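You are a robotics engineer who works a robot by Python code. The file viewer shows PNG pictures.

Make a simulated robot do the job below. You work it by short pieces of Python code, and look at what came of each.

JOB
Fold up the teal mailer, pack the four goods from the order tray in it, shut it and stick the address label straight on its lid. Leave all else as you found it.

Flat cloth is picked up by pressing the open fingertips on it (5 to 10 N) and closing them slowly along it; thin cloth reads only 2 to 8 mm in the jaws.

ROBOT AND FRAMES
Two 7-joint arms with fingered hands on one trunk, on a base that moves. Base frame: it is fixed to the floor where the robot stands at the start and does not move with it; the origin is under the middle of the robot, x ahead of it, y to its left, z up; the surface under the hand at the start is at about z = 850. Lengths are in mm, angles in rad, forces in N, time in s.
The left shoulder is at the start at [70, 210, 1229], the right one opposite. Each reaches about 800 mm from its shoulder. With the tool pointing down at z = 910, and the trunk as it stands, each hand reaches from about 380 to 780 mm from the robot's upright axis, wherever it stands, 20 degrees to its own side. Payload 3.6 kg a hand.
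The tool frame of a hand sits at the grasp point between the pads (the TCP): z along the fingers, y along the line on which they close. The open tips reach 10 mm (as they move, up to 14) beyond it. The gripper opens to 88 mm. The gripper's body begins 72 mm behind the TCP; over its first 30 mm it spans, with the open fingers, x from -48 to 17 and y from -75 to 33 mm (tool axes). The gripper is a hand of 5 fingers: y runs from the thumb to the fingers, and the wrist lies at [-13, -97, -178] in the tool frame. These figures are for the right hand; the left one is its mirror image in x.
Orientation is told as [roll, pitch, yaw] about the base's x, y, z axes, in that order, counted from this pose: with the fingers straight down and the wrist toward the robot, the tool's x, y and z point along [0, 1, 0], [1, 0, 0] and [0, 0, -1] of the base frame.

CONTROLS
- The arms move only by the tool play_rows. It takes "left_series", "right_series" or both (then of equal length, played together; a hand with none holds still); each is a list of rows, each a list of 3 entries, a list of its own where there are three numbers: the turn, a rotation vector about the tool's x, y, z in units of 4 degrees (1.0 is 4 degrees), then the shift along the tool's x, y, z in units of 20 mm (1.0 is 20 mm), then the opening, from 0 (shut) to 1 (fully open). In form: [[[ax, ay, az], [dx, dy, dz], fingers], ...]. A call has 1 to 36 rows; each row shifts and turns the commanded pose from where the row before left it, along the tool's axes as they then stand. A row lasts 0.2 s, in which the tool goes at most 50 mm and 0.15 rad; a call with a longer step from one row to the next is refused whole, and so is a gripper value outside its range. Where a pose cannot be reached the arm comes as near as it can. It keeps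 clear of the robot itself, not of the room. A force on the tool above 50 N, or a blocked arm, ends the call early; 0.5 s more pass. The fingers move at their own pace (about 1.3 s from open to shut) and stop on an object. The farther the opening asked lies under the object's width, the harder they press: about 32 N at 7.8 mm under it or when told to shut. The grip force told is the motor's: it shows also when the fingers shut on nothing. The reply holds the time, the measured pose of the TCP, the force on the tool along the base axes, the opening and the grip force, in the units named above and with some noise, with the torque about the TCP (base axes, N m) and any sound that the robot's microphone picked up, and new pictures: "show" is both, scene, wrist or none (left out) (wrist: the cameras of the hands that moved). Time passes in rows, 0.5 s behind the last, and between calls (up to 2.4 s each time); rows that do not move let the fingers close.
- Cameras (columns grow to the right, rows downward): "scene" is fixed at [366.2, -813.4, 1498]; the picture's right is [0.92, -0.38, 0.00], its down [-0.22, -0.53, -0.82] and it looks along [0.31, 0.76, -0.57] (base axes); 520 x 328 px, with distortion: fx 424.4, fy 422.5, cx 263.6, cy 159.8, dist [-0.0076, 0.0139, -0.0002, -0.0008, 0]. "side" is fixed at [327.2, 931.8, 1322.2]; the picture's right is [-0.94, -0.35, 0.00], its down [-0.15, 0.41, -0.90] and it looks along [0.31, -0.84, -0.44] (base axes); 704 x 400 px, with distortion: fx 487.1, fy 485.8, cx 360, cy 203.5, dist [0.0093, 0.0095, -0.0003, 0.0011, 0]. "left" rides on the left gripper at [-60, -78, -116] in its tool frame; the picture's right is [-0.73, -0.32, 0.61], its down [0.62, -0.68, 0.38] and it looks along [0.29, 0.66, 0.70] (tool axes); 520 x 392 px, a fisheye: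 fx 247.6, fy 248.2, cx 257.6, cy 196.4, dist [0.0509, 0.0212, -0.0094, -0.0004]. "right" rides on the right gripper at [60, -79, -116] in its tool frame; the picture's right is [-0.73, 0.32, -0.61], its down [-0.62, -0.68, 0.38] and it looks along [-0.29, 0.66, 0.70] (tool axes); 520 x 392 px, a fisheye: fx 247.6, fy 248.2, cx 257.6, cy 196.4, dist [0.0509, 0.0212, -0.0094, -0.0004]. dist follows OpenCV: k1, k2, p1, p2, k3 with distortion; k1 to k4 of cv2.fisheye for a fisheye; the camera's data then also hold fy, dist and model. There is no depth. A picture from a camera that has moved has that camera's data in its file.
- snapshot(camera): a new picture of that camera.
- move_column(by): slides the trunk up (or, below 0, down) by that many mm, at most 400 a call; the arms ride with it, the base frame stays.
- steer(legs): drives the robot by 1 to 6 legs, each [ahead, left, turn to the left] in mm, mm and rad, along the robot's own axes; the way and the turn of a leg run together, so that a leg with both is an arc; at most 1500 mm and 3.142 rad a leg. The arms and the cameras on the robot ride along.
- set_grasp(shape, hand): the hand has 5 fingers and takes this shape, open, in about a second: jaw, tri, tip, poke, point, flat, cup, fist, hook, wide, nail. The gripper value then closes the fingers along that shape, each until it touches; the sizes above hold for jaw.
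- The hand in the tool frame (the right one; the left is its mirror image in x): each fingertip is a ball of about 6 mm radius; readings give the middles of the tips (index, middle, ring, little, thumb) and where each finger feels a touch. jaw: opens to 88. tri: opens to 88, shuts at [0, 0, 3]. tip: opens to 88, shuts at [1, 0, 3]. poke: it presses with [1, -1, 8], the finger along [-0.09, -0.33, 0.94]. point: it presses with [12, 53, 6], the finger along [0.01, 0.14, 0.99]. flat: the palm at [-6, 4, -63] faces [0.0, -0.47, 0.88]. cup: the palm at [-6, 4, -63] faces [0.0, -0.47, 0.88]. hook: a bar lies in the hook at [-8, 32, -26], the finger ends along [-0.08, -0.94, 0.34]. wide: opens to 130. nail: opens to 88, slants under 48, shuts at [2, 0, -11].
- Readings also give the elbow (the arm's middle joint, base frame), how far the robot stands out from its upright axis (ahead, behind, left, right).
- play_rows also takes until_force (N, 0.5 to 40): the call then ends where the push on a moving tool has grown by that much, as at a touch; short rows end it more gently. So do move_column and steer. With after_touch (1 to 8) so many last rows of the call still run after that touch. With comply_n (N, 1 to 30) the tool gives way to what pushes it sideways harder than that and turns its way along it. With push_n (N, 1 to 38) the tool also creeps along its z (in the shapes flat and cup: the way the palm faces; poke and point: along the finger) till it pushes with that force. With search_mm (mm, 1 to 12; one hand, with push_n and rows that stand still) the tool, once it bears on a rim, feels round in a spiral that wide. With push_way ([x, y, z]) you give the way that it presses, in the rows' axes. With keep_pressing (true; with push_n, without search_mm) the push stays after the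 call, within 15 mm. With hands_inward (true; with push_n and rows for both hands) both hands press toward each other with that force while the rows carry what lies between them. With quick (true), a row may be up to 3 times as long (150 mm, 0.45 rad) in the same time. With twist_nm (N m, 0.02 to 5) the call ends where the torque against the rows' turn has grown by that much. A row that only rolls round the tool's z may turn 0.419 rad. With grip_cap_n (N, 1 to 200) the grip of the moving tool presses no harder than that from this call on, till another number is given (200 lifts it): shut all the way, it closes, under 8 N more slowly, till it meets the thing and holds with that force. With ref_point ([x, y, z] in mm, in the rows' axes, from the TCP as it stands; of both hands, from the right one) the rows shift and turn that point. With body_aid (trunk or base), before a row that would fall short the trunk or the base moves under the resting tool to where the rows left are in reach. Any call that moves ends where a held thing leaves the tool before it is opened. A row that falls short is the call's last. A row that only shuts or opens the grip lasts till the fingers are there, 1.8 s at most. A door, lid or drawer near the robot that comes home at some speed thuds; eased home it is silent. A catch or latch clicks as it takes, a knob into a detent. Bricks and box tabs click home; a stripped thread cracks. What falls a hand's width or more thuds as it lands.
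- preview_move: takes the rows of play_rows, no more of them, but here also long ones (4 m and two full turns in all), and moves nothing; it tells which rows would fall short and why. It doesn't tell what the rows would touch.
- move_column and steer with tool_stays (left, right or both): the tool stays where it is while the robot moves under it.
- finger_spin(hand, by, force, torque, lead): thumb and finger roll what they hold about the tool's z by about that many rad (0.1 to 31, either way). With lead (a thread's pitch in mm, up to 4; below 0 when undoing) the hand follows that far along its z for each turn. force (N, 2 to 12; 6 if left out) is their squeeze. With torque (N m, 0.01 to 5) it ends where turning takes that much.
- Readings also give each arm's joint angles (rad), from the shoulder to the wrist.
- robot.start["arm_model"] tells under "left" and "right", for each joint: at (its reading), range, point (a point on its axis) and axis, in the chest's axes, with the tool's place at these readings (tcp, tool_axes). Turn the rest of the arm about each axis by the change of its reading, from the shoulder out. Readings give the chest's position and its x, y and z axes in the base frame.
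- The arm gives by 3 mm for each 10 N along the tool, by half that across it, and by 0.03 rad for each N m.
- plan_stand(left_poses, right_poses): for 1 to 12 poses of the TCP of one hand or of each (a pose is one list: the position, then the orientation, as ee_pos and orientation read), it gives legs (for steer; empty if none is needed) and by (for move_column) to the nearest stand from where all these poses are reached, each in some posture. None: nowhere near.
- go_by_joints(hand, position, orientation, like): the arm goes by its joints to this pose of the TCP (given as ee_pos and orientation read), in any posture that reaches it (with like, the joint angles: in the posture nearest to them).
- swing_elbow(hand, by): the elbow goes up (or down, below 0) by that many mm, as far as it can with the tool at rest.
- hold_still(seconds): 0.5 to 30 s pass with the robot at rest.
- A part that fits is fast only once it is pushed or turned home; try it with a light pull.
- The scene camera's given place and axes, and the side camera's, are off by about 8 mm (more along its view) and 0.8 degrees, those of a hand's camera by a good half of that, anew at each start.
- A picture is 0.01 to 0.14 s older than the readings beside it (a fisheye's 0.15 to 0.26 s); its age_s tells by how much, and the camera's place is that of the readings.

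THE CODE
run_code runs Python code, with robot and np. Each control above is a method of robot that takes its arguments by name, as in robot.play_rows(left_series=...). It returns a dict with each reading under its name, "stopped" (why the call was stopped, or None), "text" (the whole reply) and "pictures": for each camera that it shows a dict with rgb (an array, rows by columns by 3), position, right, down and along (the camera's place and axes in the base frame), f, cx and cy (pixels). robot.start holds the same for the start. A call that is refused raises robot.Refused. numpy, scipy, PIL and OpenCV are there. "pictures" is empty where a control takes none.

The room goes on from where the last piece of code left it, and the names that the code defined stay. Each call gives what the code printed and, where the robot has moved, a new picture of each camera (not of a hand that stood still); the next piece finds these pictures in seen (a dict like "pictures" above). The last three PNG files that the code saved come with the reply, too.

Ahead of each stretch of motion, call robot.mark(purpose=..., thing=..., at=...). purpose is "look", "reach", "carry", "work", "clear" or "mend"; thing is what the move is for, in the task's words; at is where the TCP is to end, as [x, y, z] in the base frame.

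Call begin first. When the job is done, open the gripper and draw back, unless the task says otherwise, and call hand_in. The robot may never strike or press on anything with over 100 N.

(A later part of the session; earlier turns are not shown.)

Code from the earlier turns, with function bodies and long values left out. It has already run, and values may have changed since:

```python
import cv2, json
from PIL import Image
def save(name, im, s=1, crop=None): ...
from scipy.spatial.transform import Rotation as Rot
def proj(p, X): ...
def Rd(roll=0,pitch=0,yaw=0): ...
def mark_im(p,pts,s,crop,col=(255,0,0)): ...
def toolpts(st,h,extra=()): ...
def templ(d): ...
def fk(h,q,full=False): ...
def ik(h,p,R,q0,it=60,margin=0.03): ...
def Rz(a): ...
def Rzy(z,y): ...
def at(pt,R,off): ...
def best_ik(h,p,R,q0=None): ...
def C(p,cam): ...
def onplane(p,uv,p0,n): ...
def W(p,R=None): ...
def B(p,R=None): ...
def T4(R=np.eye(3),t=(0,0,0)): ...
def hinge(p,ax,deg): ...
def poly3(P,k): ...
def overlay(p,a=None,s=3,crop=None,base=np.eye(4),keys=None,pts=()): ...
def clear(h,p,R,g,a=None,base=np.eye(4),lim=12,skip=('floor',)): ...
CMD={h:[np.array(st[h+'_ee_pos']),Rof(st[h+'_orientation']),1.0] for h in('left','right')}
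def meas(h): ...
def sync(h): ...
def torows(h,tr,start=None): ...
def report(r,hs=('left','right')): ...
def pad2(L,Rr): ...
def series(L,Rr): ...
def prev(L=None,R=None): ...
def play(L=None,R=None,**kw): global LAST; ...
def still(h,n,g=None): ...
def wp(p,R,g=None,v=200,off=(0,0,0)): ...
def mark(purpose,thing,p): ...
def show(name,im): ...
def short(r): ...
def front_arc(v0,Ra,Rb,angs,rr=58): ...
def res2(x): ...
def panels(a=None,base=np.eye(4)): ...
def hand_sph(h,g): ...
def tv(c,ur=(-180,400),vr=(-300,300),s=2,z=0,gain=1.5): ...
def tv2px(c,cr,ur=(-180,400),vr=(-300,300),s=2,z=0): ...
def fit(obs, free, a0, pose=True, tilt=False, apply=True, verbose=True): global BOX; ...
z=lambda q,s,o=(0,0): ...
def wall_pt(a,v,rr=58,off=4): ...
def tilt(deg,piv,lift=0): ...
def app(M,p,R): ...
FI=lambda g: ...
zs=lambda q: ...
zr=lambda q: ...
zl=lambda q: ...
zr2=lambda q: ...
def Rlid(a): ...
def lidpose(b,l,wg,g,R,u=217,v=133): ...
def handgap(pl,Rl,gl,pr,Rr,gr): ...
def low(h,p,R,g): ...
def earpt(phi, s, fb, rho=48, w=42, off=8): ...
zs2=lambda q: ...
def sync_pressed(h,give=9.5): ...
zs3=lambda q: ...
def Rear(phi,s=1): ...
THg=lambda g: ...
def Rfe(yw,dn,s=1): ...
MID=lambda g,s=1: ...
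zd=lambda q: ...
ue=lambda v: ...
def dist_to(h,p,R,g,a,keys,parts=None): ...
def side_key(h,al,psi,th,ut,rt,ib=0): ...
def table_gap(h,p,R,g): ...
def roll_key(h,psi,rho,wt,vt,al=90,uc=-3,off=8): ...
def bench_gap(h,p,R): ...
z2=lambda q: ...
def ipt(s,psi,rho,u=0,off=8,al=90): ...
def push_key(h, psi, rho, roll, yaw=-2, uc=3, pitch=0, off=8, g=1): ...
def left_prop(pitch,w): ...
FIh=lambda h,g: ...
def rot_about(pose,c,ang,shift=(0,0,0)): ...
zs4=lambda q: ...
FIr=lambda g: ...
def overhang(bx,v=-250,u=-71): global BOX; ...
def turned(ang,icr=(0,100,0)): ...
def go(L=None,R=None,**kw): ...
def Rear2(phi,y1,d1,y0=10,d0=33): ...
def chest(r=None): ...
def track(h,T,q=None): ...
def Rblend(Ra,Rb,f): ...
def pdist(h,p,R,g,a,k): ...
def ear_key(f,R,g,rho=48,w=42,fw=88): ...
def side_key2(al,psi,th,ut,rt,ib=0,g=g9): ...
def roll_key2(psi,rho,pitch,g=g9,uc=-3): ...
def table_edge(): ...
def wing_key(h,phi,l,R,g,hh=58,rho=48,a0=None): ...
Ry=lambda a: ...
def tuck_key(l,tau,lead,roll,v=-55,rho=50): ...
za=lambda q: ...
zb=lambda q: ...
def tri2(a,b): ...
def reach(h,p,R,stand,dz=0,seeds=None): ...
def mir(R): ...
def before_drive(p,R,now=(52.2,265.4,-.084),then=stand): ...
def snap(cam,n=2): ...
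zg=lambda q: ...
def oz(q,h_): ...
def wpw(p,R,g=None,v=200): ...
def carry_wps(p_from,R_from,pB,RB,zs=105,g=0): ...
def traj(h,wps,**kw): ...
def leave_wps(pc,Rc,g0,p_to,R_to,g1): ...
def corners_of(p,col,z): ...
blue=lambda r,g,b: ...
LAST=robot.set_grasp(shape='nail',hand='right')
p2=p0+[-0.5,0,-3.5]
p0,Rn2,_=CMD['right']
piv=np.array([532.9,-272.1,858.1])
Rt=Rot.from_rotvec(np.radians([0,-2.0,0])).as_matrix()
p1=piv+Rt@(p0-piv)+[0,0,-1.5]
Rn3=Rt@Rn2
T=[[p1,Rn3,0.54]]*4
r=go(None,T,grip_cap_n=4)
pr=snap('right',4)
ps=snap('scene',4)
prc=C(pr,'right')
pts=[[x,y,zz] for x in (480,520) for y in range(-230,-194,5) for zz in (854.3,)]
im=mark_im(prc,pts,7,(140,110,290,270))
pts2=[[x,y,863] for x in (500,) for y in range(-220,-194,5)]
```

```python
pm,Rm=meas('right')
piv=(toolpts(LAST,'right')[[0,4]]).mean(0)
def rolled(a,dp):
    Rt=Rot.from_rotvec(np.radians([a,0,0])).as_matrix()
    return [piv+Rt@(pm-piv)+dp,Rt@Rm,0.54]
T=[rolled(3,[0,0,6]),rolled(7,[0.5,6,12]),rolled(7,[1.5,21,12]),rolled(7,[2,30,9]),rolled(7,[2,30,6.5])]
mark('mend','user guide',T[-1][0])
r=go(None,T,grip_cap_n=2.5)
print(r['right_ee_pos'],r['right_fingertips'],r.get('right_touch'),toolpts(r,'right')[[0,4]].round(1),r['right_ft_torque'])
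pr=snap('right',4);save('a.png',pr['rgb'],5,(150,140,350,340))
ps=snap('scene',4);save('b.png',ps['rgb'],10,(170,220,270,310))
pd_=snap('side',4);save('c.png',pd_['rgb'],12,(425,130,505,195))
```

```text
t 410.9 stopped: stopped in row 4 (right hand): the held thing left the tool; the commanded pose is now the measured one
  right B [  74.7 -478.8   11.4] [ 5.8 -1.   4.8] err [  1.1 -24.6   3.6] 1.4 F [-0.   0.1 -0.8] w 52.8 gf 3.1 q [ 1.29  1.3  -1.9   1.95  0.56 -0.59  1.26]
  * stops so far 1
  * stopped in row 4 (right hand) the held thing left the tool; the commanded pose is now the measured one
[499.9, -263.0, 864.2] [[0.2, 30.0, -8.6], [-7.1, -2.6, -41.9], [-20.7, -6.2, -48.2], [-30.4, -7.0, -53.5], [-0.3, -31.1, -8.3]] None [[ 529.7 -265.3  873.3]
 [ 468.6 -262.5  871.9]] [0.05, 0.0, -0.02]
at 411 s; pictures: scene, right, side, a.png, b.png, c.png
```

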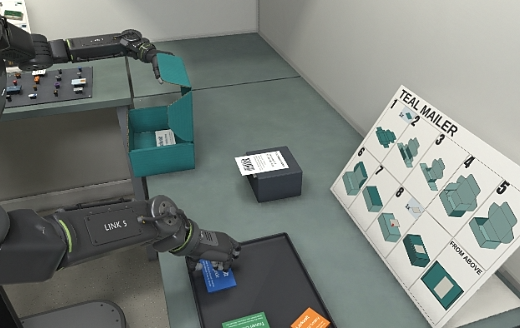

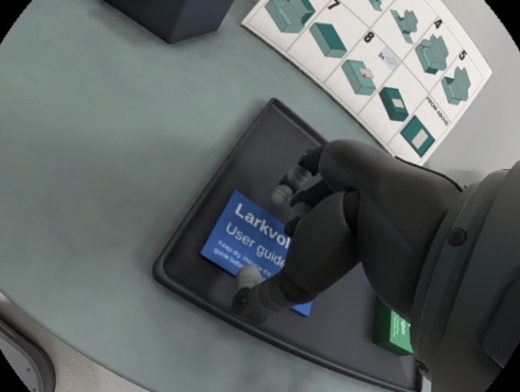

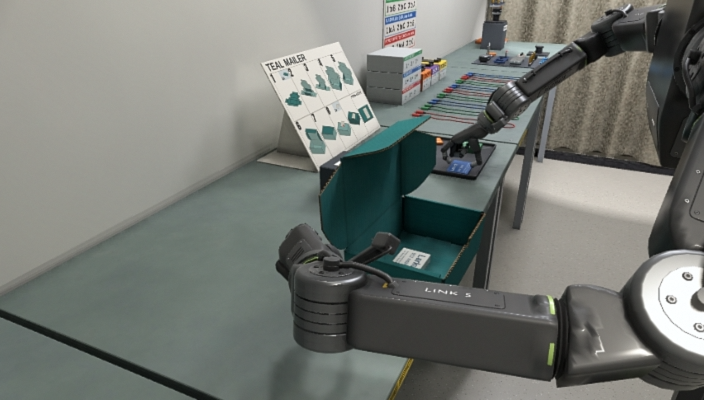

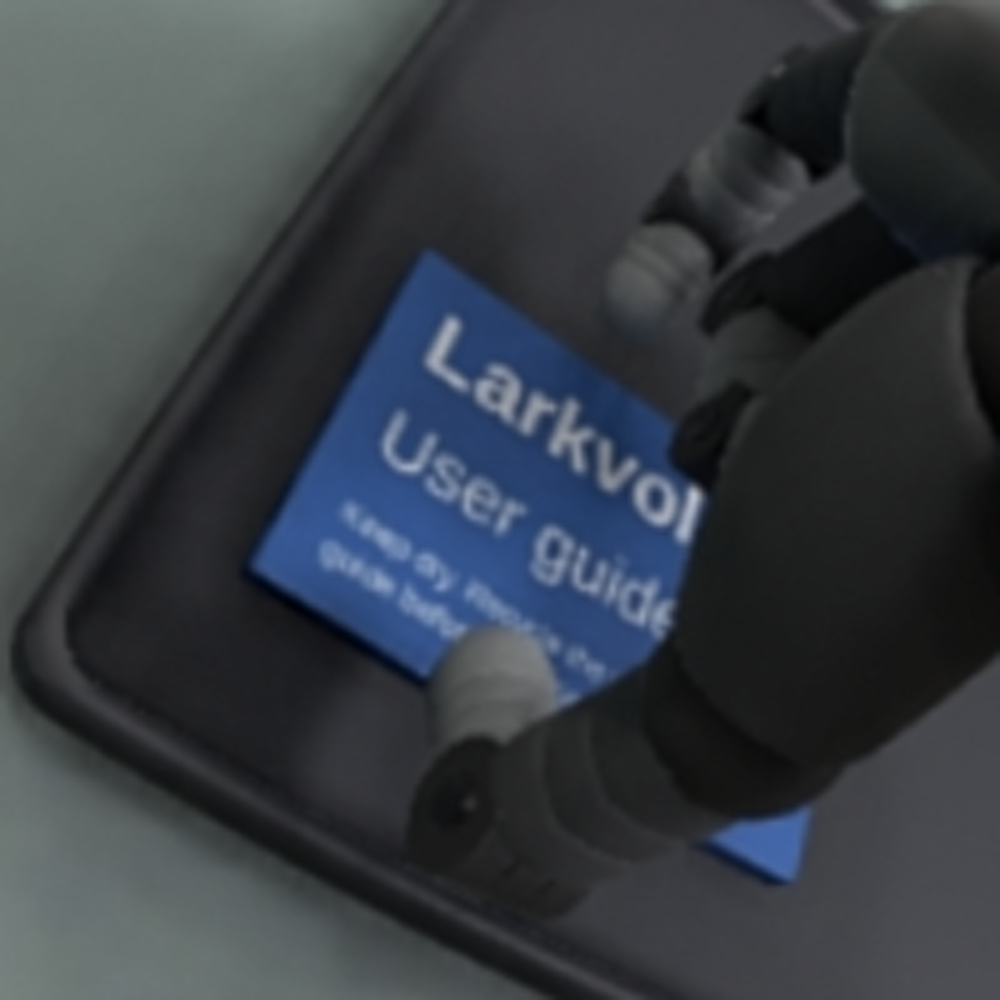

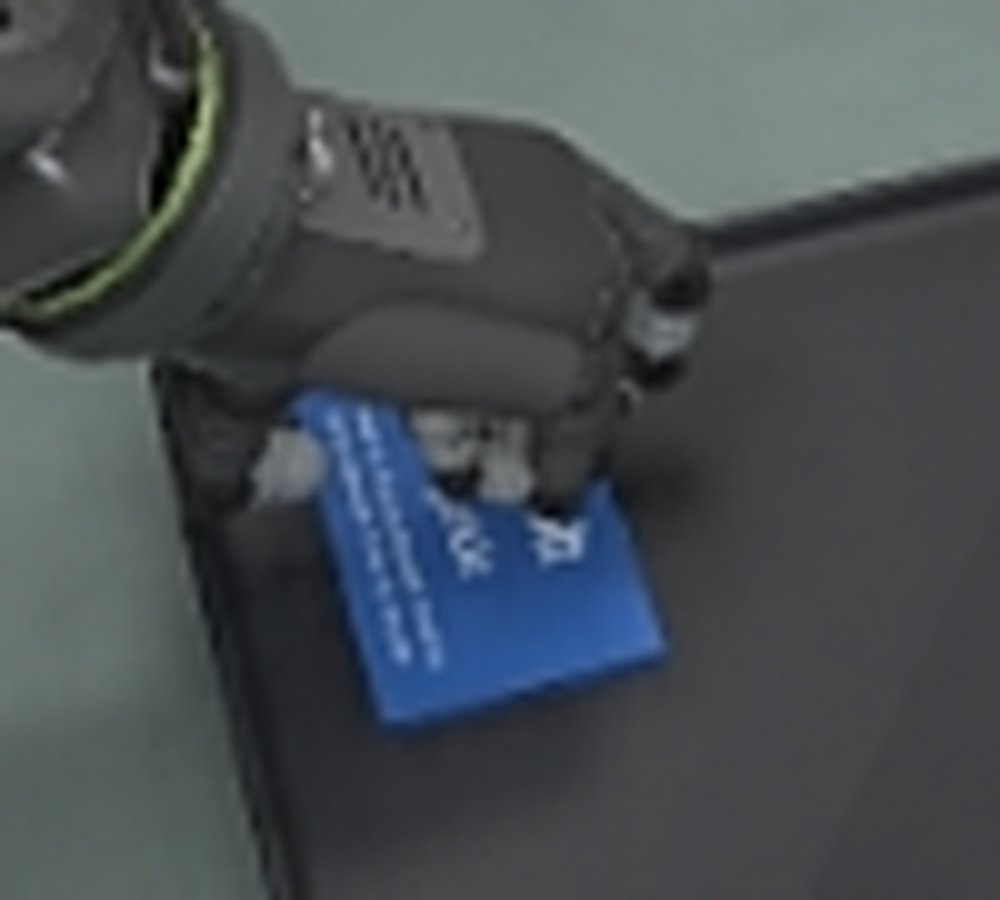

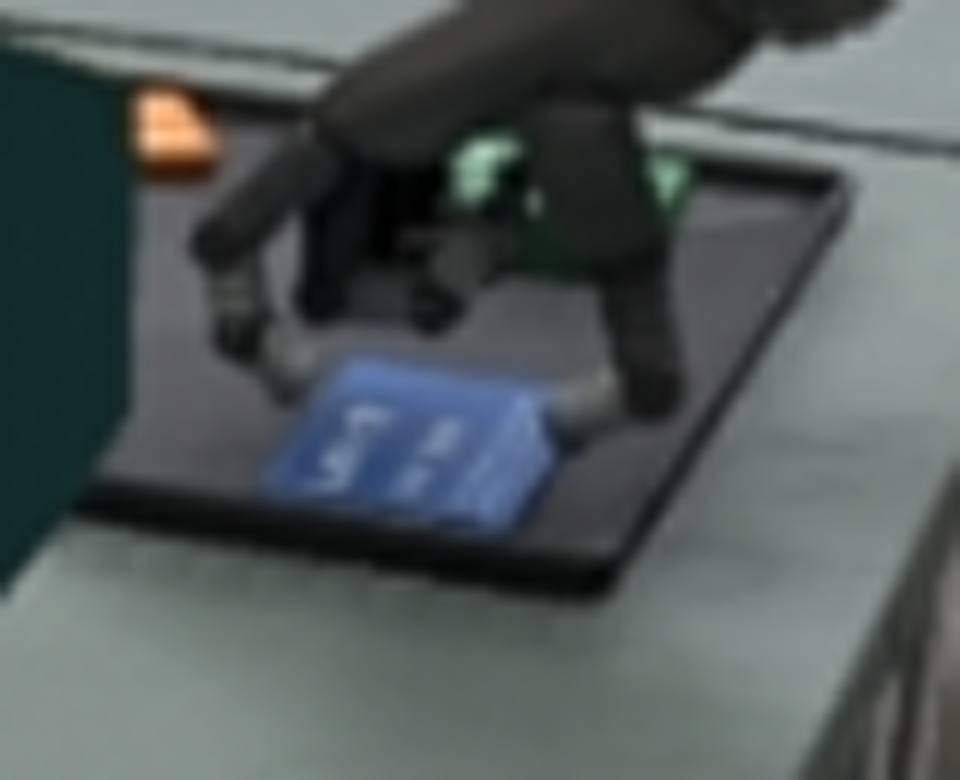

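```python
sync('right');CMD['right'][2]=0.54
def CR(p):
    q=C(p,'right');q=dict(q);Rm_=meas('right')[1]
    q['position']=q['position']+Rm_@np.array([1.25,-4.0,0]);return q
def topview(p,z,x0,x1,y0,y1,s=6,gain=1.6,grid=10):
    xs=np.arange(x1,x0,-1/s);ys=np.arange(y1,y0,-1/s)
    X,Y=np.meshgrid(xs,ys,indexing='ij')
    q=proj(p,np.stack([X.ravel(),Y.ravel(),np.full(X.size,z)],1)).reshape(*X.shape,2).astype(np.float32)
    im=cv2.remap(p['rgb'],q[...,0],q[...,1],cv2.INTER_CUBIC);im=np.clip(im*float(gain),0,255).astype(np.uint8).copy()
    for x in range(int(np.ceil(x0/grid))*grid,int(x1),grid):
        for y in range(int(np.ceil(y0/grid))*grid,int(y1),grid):
            cv2.circle(im,(int((y1-y)*s),int((x1-x)*s)),1,(255,60,60),-1)
        cv2.putText(im,str(x),(2,int((x1-x)*s)+4),0,.4,(255,255,0),1)
    for y in range(int(np.ceil(y0/grid))*grid,int(y1),grid*2): cv2.putText(im,str(y),(int((y1-y)*s)-18,12),0,.4,(255,255,0),1)
    return im
pr=snap('right',6);prc=CR(pr)
Image.fromarray(topview(prc,858.8,430,560,-340,-195,7)).save('a.png')
Image.fromarray(topview(prc,863,430,560,-340,-195,7,2.2)).save('b.png')
Image.fromarray(topview(prc,854.3,430,560,-340,-195,7,2.2)).save('c.png')
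```

```text
at 411 s; pictures: a.png, b.png, c.png
```

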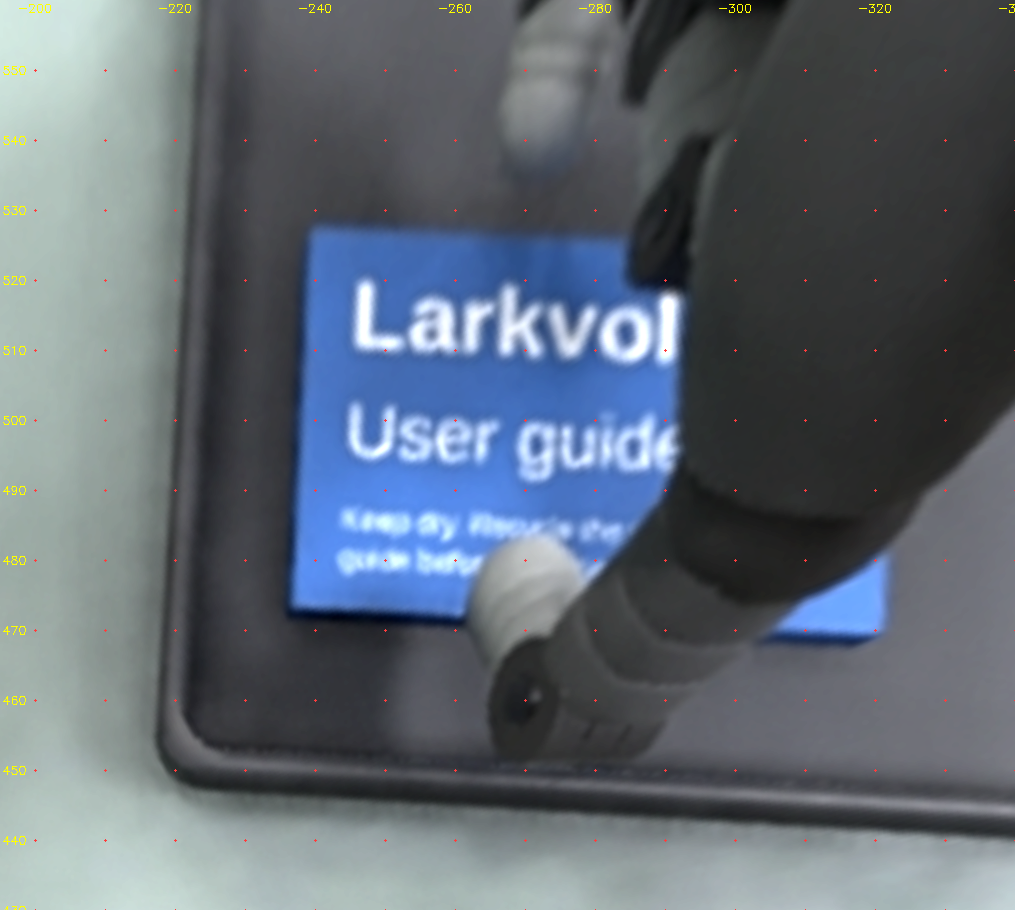

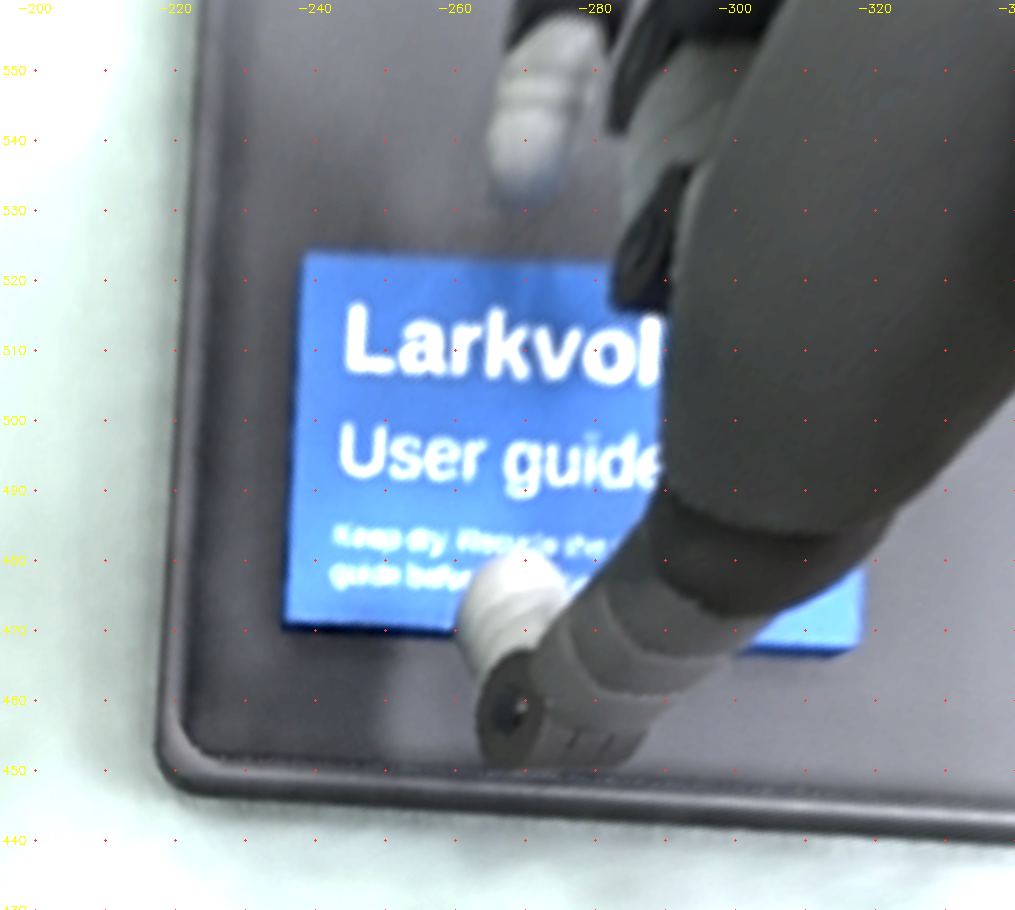

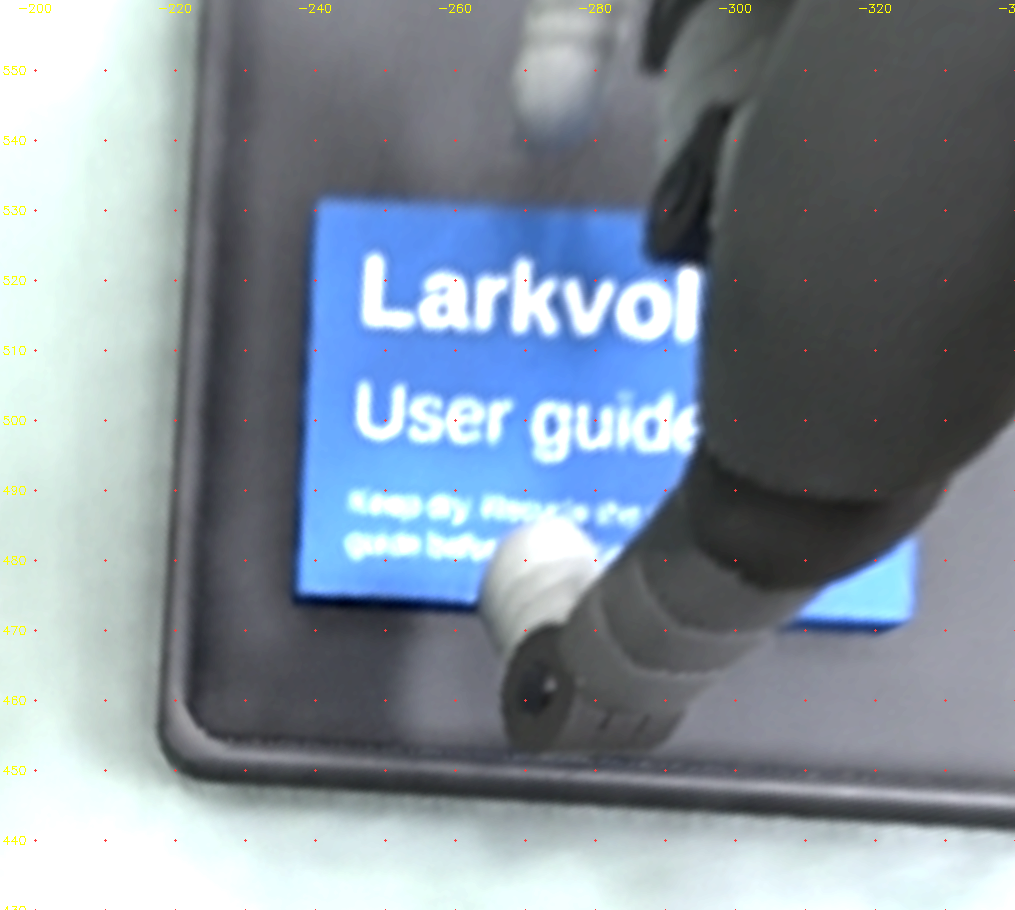

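```python
im=topview(prc,872.6,430,560,-340,-195,7,1.6)
for q in toolpts(LAST,'right')[[0,4]]: cv2.circle(im,(int((-195-q[1])*7),int((560-q[0])*7)),4,(0,255,0),-1)
Image.fromarray(im).save('a.png')
IS=np.array([1.5,21,-11.])
Rp=Rd(0,15,-3)
T=traj('right',[wpw(np.array([537,-284,868])-Rp@IS,Rp,0.34,60)])
print(len(T),robot.preview_move(**series(None,T))['text'][:400]); print(track('right',T)[-1])
Rq=Rd(0,15,28)
T2=traj('right',[wpw(np.array([537,-284,868])-Rp@IS,Rp,0.34,100),wpw(np.array([510,-240,862])-Rp@IS,Rp,0.34,100),wpw(np.array([495,-215,890])-Rq@IS,Rq,0.34,100)])
print(len(T2),robot.preview_move(**series(None,T2))['text'][:400]); print(track('right',T2)[-1])
print([ (j['range']) for j in robot.start['arm_model']['right']['joints']] if 'joints' in robot.start['arm_model']['right'] else robot.start['arm_model']['right'].keys())
```

```text
4 every row is in reach
right fingertips at the last pose, as now bent (base frame): [[544.0, -287.0, 864.0], [521.0, -293.0, 903.0], [519.0, -307.0, 911.0], [519.0, -316.0, 916.0], [485.0, -284.0, 879.0]]
(array([ 1.46,  1.14, -1.98,  1.72,  1.12, -0.78,  0.81]), np.float64(0.0030926601981700135))
11 every row is in reach
right fingertips at the last pose, as now bent (base frame): [[502.0, -213.0, 886.0], [485.0, -231.0, 925.0], [490.0, -243.0, 933.0], [495.0, -251.0, 938.0], [450.0, -241.0, 901.0]]
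(array([ 1.54,  1.18, -2.03,  1.92,  1.25, -0.75,  0.32]), np.float64(0.005129920599959696))
dict_keys(['at', 'range', 'point', 'axis', 'slides', 'tcp', 'tool_axes'])
at 411 s; pictures: scene, side, a.png
```

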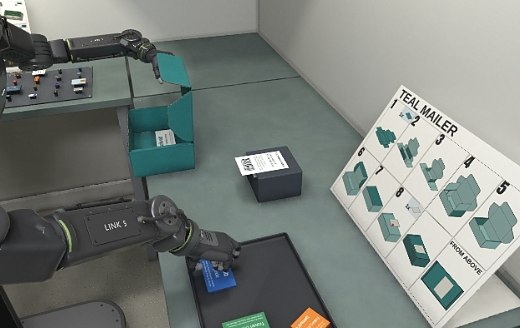

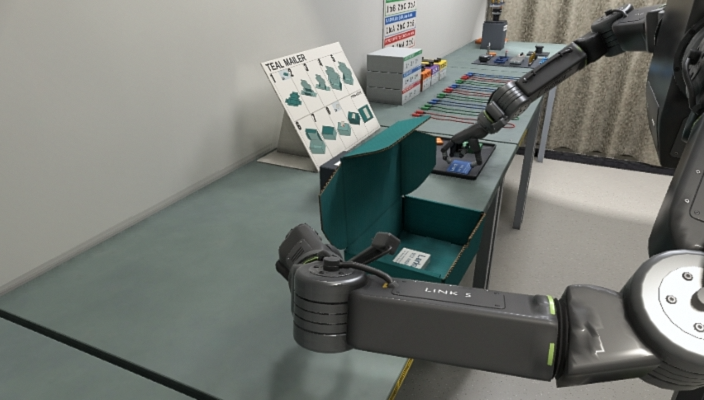

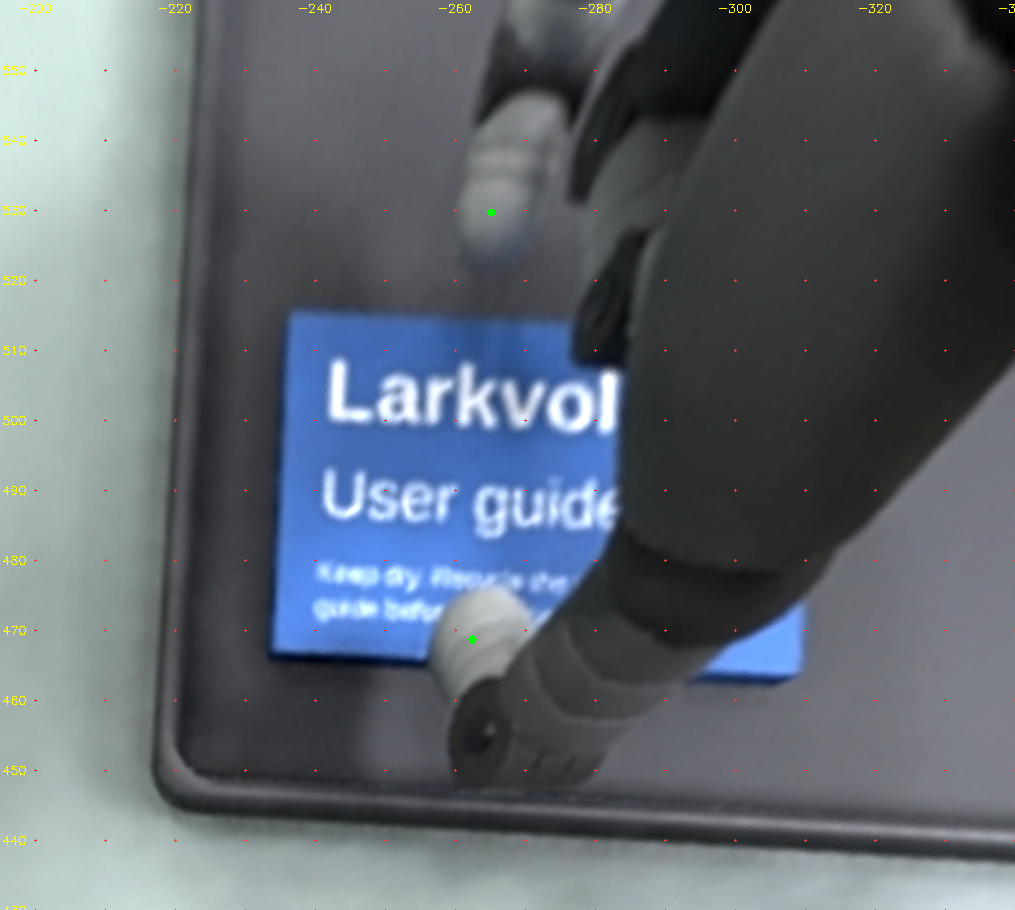

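```python
mark('mend','user guide',np.array([510,-278,860.5])-Rp@IS)
T=traj('right',[wpw(np.array([535,-285,866])-Rp@IS,Rp,0.34,60)])
r=go(None,T)
IS=np.array(r['right_fingertips'][0]);print(r['right_fingertips'],toolpts(r,'right')[[0,4]].round(1))
T=traj('right',[wpw(np.array([534,-285,857])-Rp@IS,Rp,0.34,12)],smooth=0)
r=go(None,T,until_force=2)
print(r['right_fingertips'],r.get('right_touch'),toolpts(r,'right')[[0,4]].round(1))
if r.get('right_touch') and r['right_touch'][0]: print(Rp@(np.array(r['right_touch'][0])-r['right_fingertips'][0]))
pr=snap('right',4);save('a.png',pr['rgb'],5,(150,140,350,340))
```

```text
t 412.3 stopped: None
  right B [  88.5 -500.1    9.1] [ 0.1 15.   4.8] err [-1.1 -0.9  1.1] 0.1 F [ 0.5 -0.2 -0.7] w 34.2 gf 0.9 q [ 1.44  1.16 -1.96  1.74  1.1  -0.79  0.81]
  * stops so far 1
[[1.4, 21.4, -10.9], [-6.9, -3.5, -39.7], [-21.2, -6.2, -46.1], [-30.0, -7.9, -52.3], [0.5, -23.2, -12.0]] [[ 534.1 -285.9  866.9]
 [ 491.4 -284.5  879.5]]
t 413.8 stopped: stopped in row 4 (right hand): the force on the tool changed by as much as was asked; the commanded pose now lies on the row's line, as far along as the tool got
  right B [  89.  -499.6    2.5] [ 0.1 15.   4.8] err [ 0.8 -0.3  3.3] 0.1 F [-1.  -0.1 -0.6] w 30.6 gf 0.0 q [ 1.42  1.15 -1.95  1.73  1.09 -0.78  0.82]
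  * stops so far 1
  * stopped in row 4 (right hand) the force on the tool changed by as much as was asked; the commanded pose now lies on the row's line, as far along as the tool got
[[1.0, 21.2, -10.8], [-6.4, -3.3, -39.2], [-21.2, -6.2, -46.1], [-30.5, -6.4, -52.4], [1.4, -22.3, -12.7]] None [[ 534.5 -285.8  860.3]
 [ 493.  -283.2  873.3]]
at 414 s; pictures: scene, right, side, a.png
```

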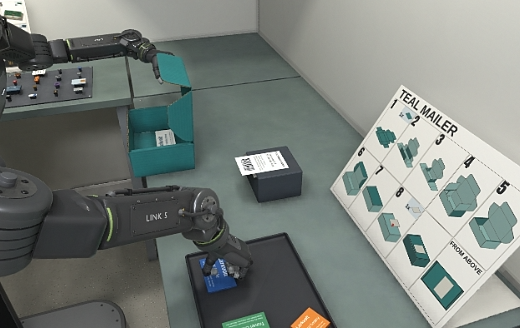

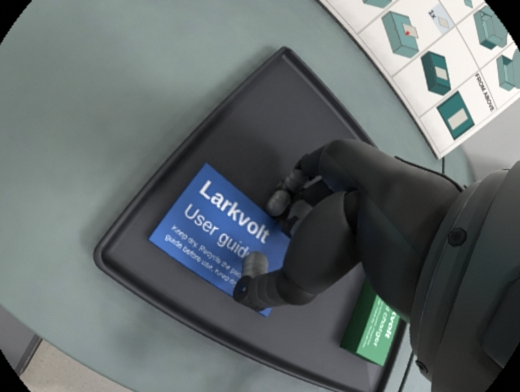

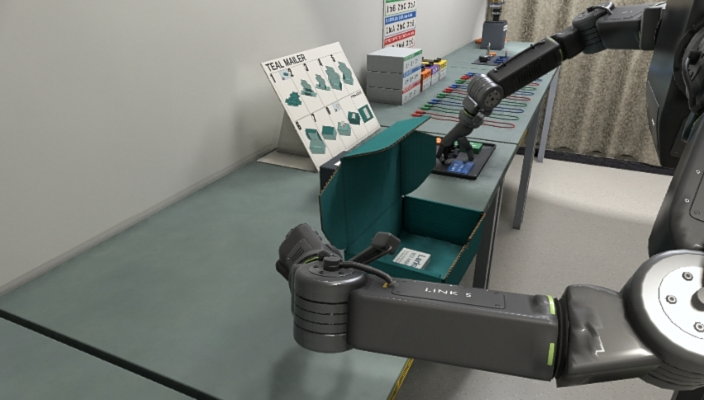

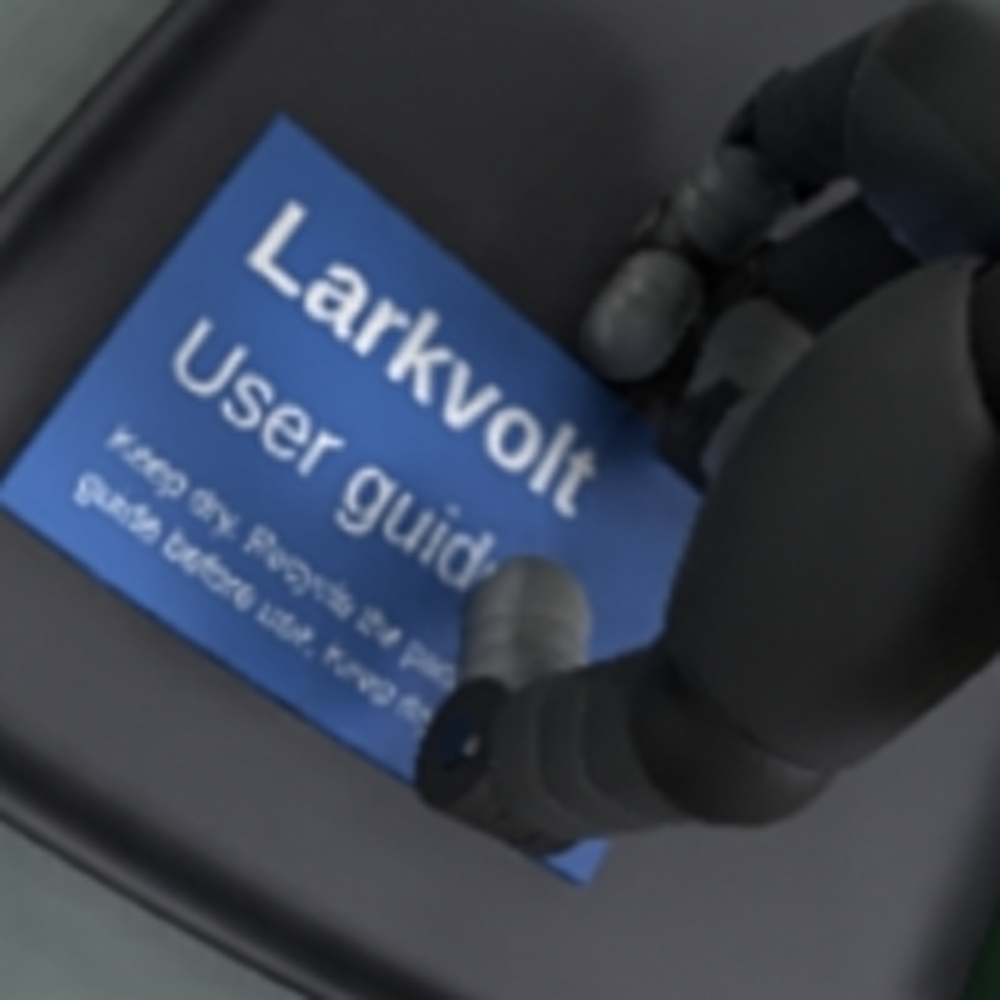

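```python
sync('right');IS=np.array([1.2,21.2,-10.8])
def ipos(): 
    p,R=meas('right');return p+R@IS
i0=ipos();Rp=CMD['right'][1]
T=traj('right',[wpw(i0+[-4,0,-.1]-Rp@IS,Rp,0.34,25),wpw(i0+[-28,7.5,-.1]-Rp@IS,Rp,0.34,25)],smooth=0)
r=go(None,T,until_force=2.5)
def show():
    r=LAST;print(ipos().round(1),r['right_fingertips'][0],r.get('right_touch'))
    if r.get('right_touch') and r['right_touch'][0]: print('contact',(meas('right')[1]@(np.array(r['right_touch'][0])-r['right_fingertips'][0])).round(1))
show()
pr=snap('right',4);prc=CR(pr)
Image.fromarray(topview(prc,858.8,430,560,-340,-195,7)).save('a.png')
```

```text
t 415.8 stopped: stopped in row 6 (right hand): the force on the tool changed by as much as was asked; the commanded pose now lies on the row's line, as far along as the tool got
  right B [  64.2 -496.9    3.4] [ 0.1 14.9  4.7] err [ 4.  -0.9  1. ] 0.1 F [0.3 0.5 0.9] w 30.3 gf 0.0 q [ 1.4   1.22 -1.95  1.84  1.01 -0.8   0.89]
  * right_touch [[2.5, 22.7, -5.6], None, None, None, None]
  * stops so far 1
  * stopped in row 6 (right hand) the force on the tool changed by as much as was asked; the commanded pose now lies on the row's line, as far along as the tool got
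[ 510.3 -279.6  861.2] [0.4, 20.8, -10.0] [[2.5, 22.7, -5.6], None, None, None, None]
contact [ 0.8  2.1 -4.7]
at 416 s; pictures: scene, right, side, a.png
```

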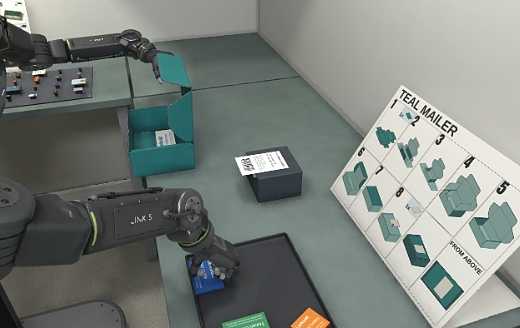

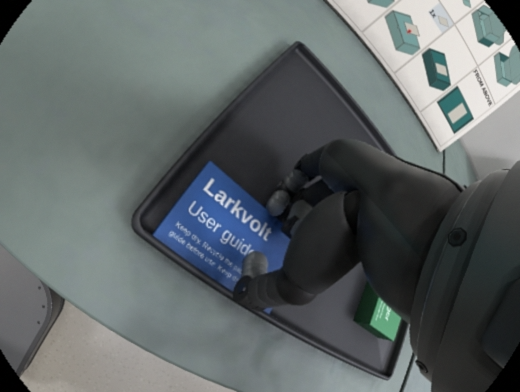

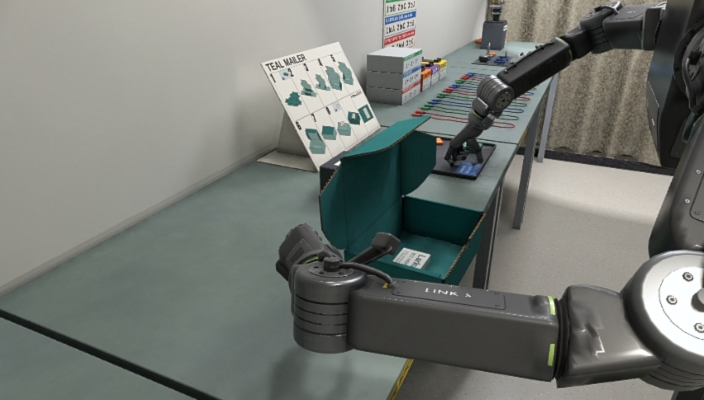

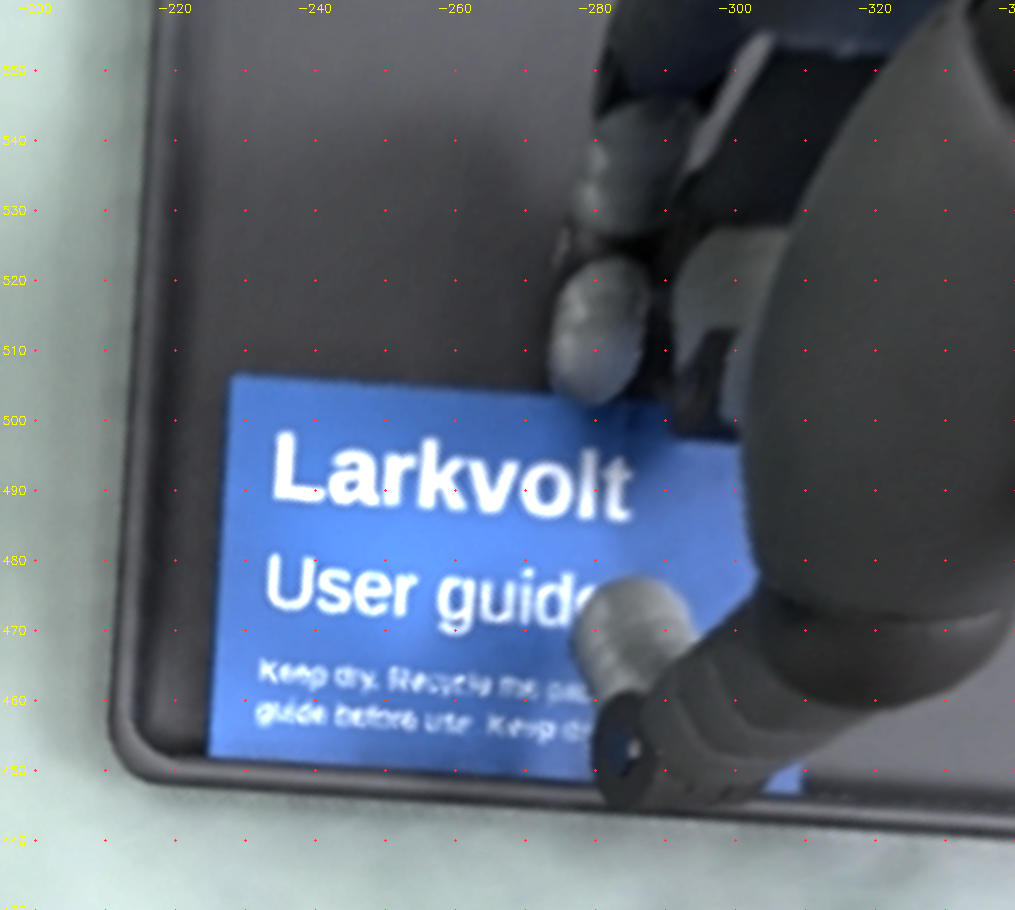

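```python
zc=(CMD['right'][0]+Rp@IS)[2];sync('right');Rp=Rd(0,15,-3);CMD['right'][1]=Rp
i0=ipos();print(zc,i0)
def iw(p,R=None,v=30,g=0.34):
    R=Rp if R is None else R
    return wpw(np.array(p,float)-R@IS,R,g,v)
T=traj('right',[iw([513.5,-274,zc+1.5],v=40),iw([515.5,-242,zc+1.5],v=70),iw([514,-238.5,zc],v=25),iw([509.3,-238.2,zc],v=14)],smooth=.4)
T+=[T[-1]]*2
r=go(None,T);show()
pr=snap('right',4);prc=CR(pr)
Image.fromarray(topview(prc,858.8,430,560,-340,-195,7)).save('a.png')
save('b.png',pr['rgb'],8,(220,150,330,260))
```

```text
860.164791778257 [ 510.29 -279.57  861.19]
t 417.9 stopped: None
  right B [  58.3 -455.3    2.5] [ 0.  14.7  4.6] err [0.7 0.8 0.1] 0.4 F [ 2.9 -1.7  3.5] w 32.6 gf 0.1 q [ 1.37  1.15 -1.92  1.9   0.92 -0.87  1.04]
  * left_mean force [-0.37, -0.07, 0.2]
  * right_mean force [2.51, -1.35, 3.51]
  * right_touch [[0.6, 23.2, -5.6], None, None, None, None]
  * stops so far 1
[ 510.1 -237.6  860.4] [0.1, 22.6, -10.7] [[0.6, 23.2, -5.6], None, None, None, None]
contact [-0.7  0.5 -5.1]
at 418 s; pictures: scene, right, side, a.png, b.png
```

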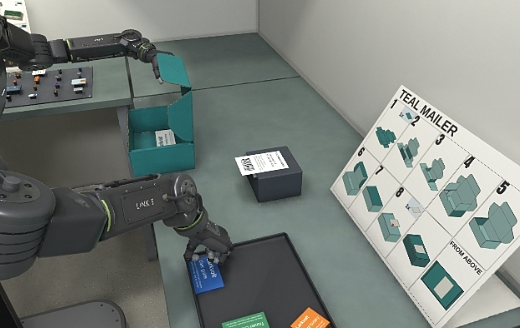

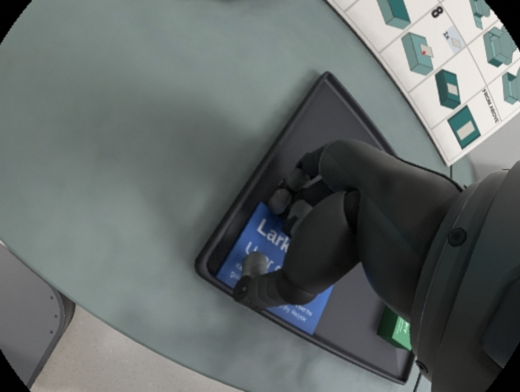

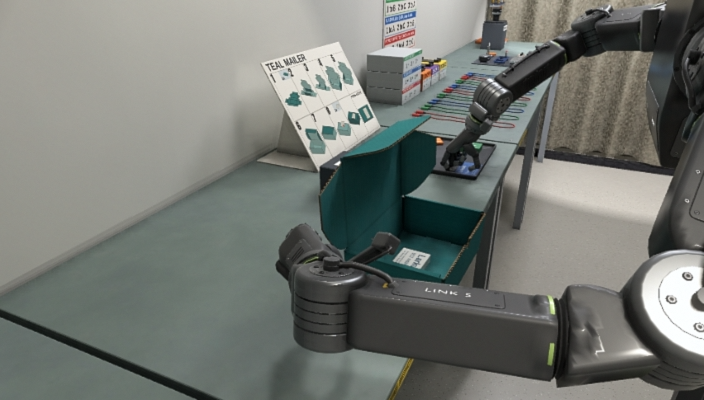

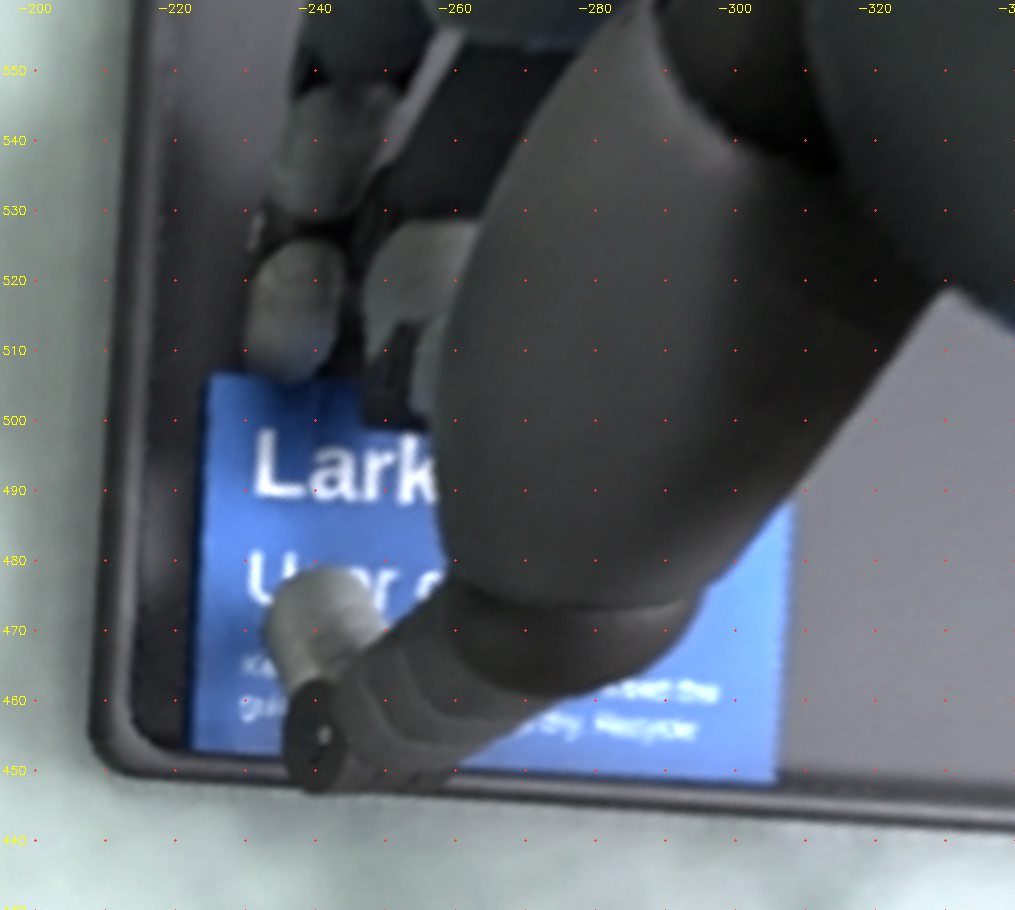

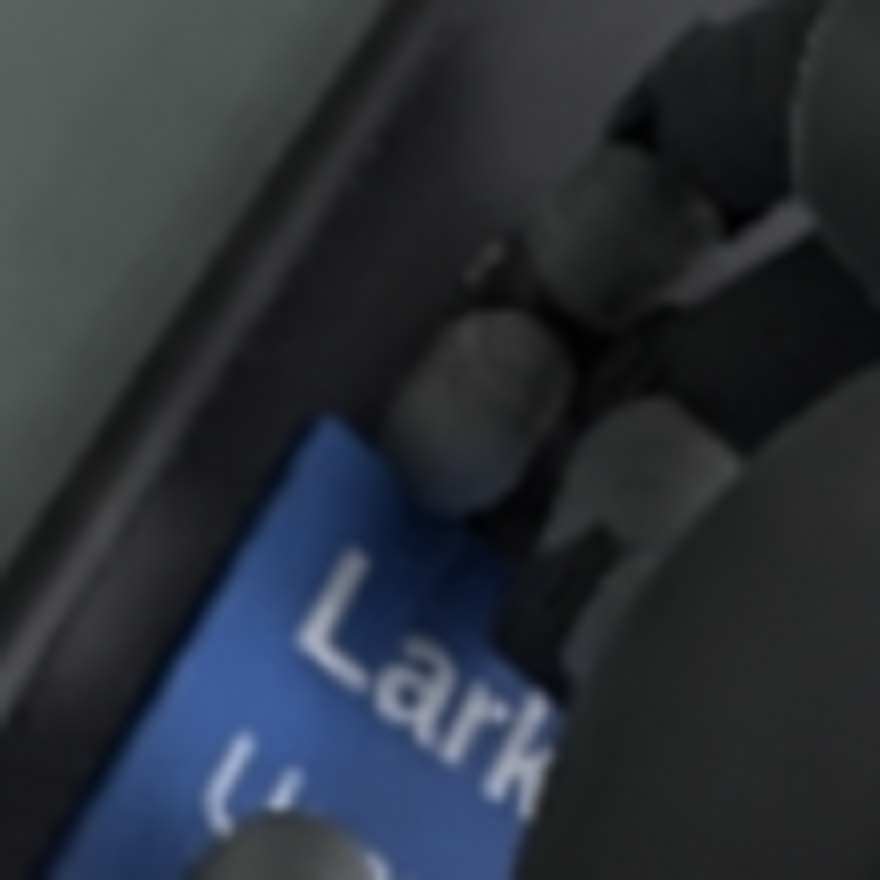

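```python
FZ=854.9;piv=np.array([452.9,-223.5,FZ]);tg=4.1
def ic(al,be,dl,l=13.5):
    a=np.radians(al);dd=59.4-dl;h=max(5.4-5.3*a,2.0)
    return piv+Rz(np.radians(-3+be))@np.array([tg*np.sin(a)+dd*np.cos(a)-h*np.sin(a),-l,dd*np.sin(a)+h*np.cos(a)])
print(ic(0,0,2.4),CMD['right'][0]+CMD['right'][1]@IS)
seq=[(0.3,0,3.6,8),(2,0,3.6,12),(8,0,3.5,25),(16,0,3.4,35),(24,0,3.4,40),(31,3,3.4,40),(33,12,3.5,40),(33,22,3.6,40),(31,30,3.7,40),(26,31,3.7,25),(23,31,-5,25)]
wps=[iw(ic(a,b,dl),Rd(0,15,-3+b),v) for a,b,dl,v in seq]
T=traj('right',wps,smooth=.3,wmax=.55);print(len(T))
mark('mend','user guide',T[-1][0])
r=go(None,T);show()
pr=snap('right',4);prc=CR(pr)
Image.fromarray(topview(prc,862,430,560,-325,-180,7)).save('a.png')
ps=snap('scene',4);save('b.png',ps['rgb'],10,(170,220,270,310))
pd_=snap('side',4);save('c.png',pd_['rgb'],12,(425,130,505,195))
```

```text
[ 509.12 -239.96  860.3 ] [ 509.3  -238.2   860.16]
14
t 421.2 stopped: None
  right B [  60.  -436.5   24.9] [-0.2 15.2 35.8] err [-0.9  0.2 -0.4] 0.3 F [-0.  -0.7  0.1] w 30.4 gf 0.1 q [ 1.5   1.13 -1.98  1.88  1.25 -0.77  0.32]
  * stops so far 1
[ 511.  -207.1  882.6] [1.4, 21.4, -10.5] None
at 421 s; pictures: scene, right, side, a.png, b.png, c.png
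```

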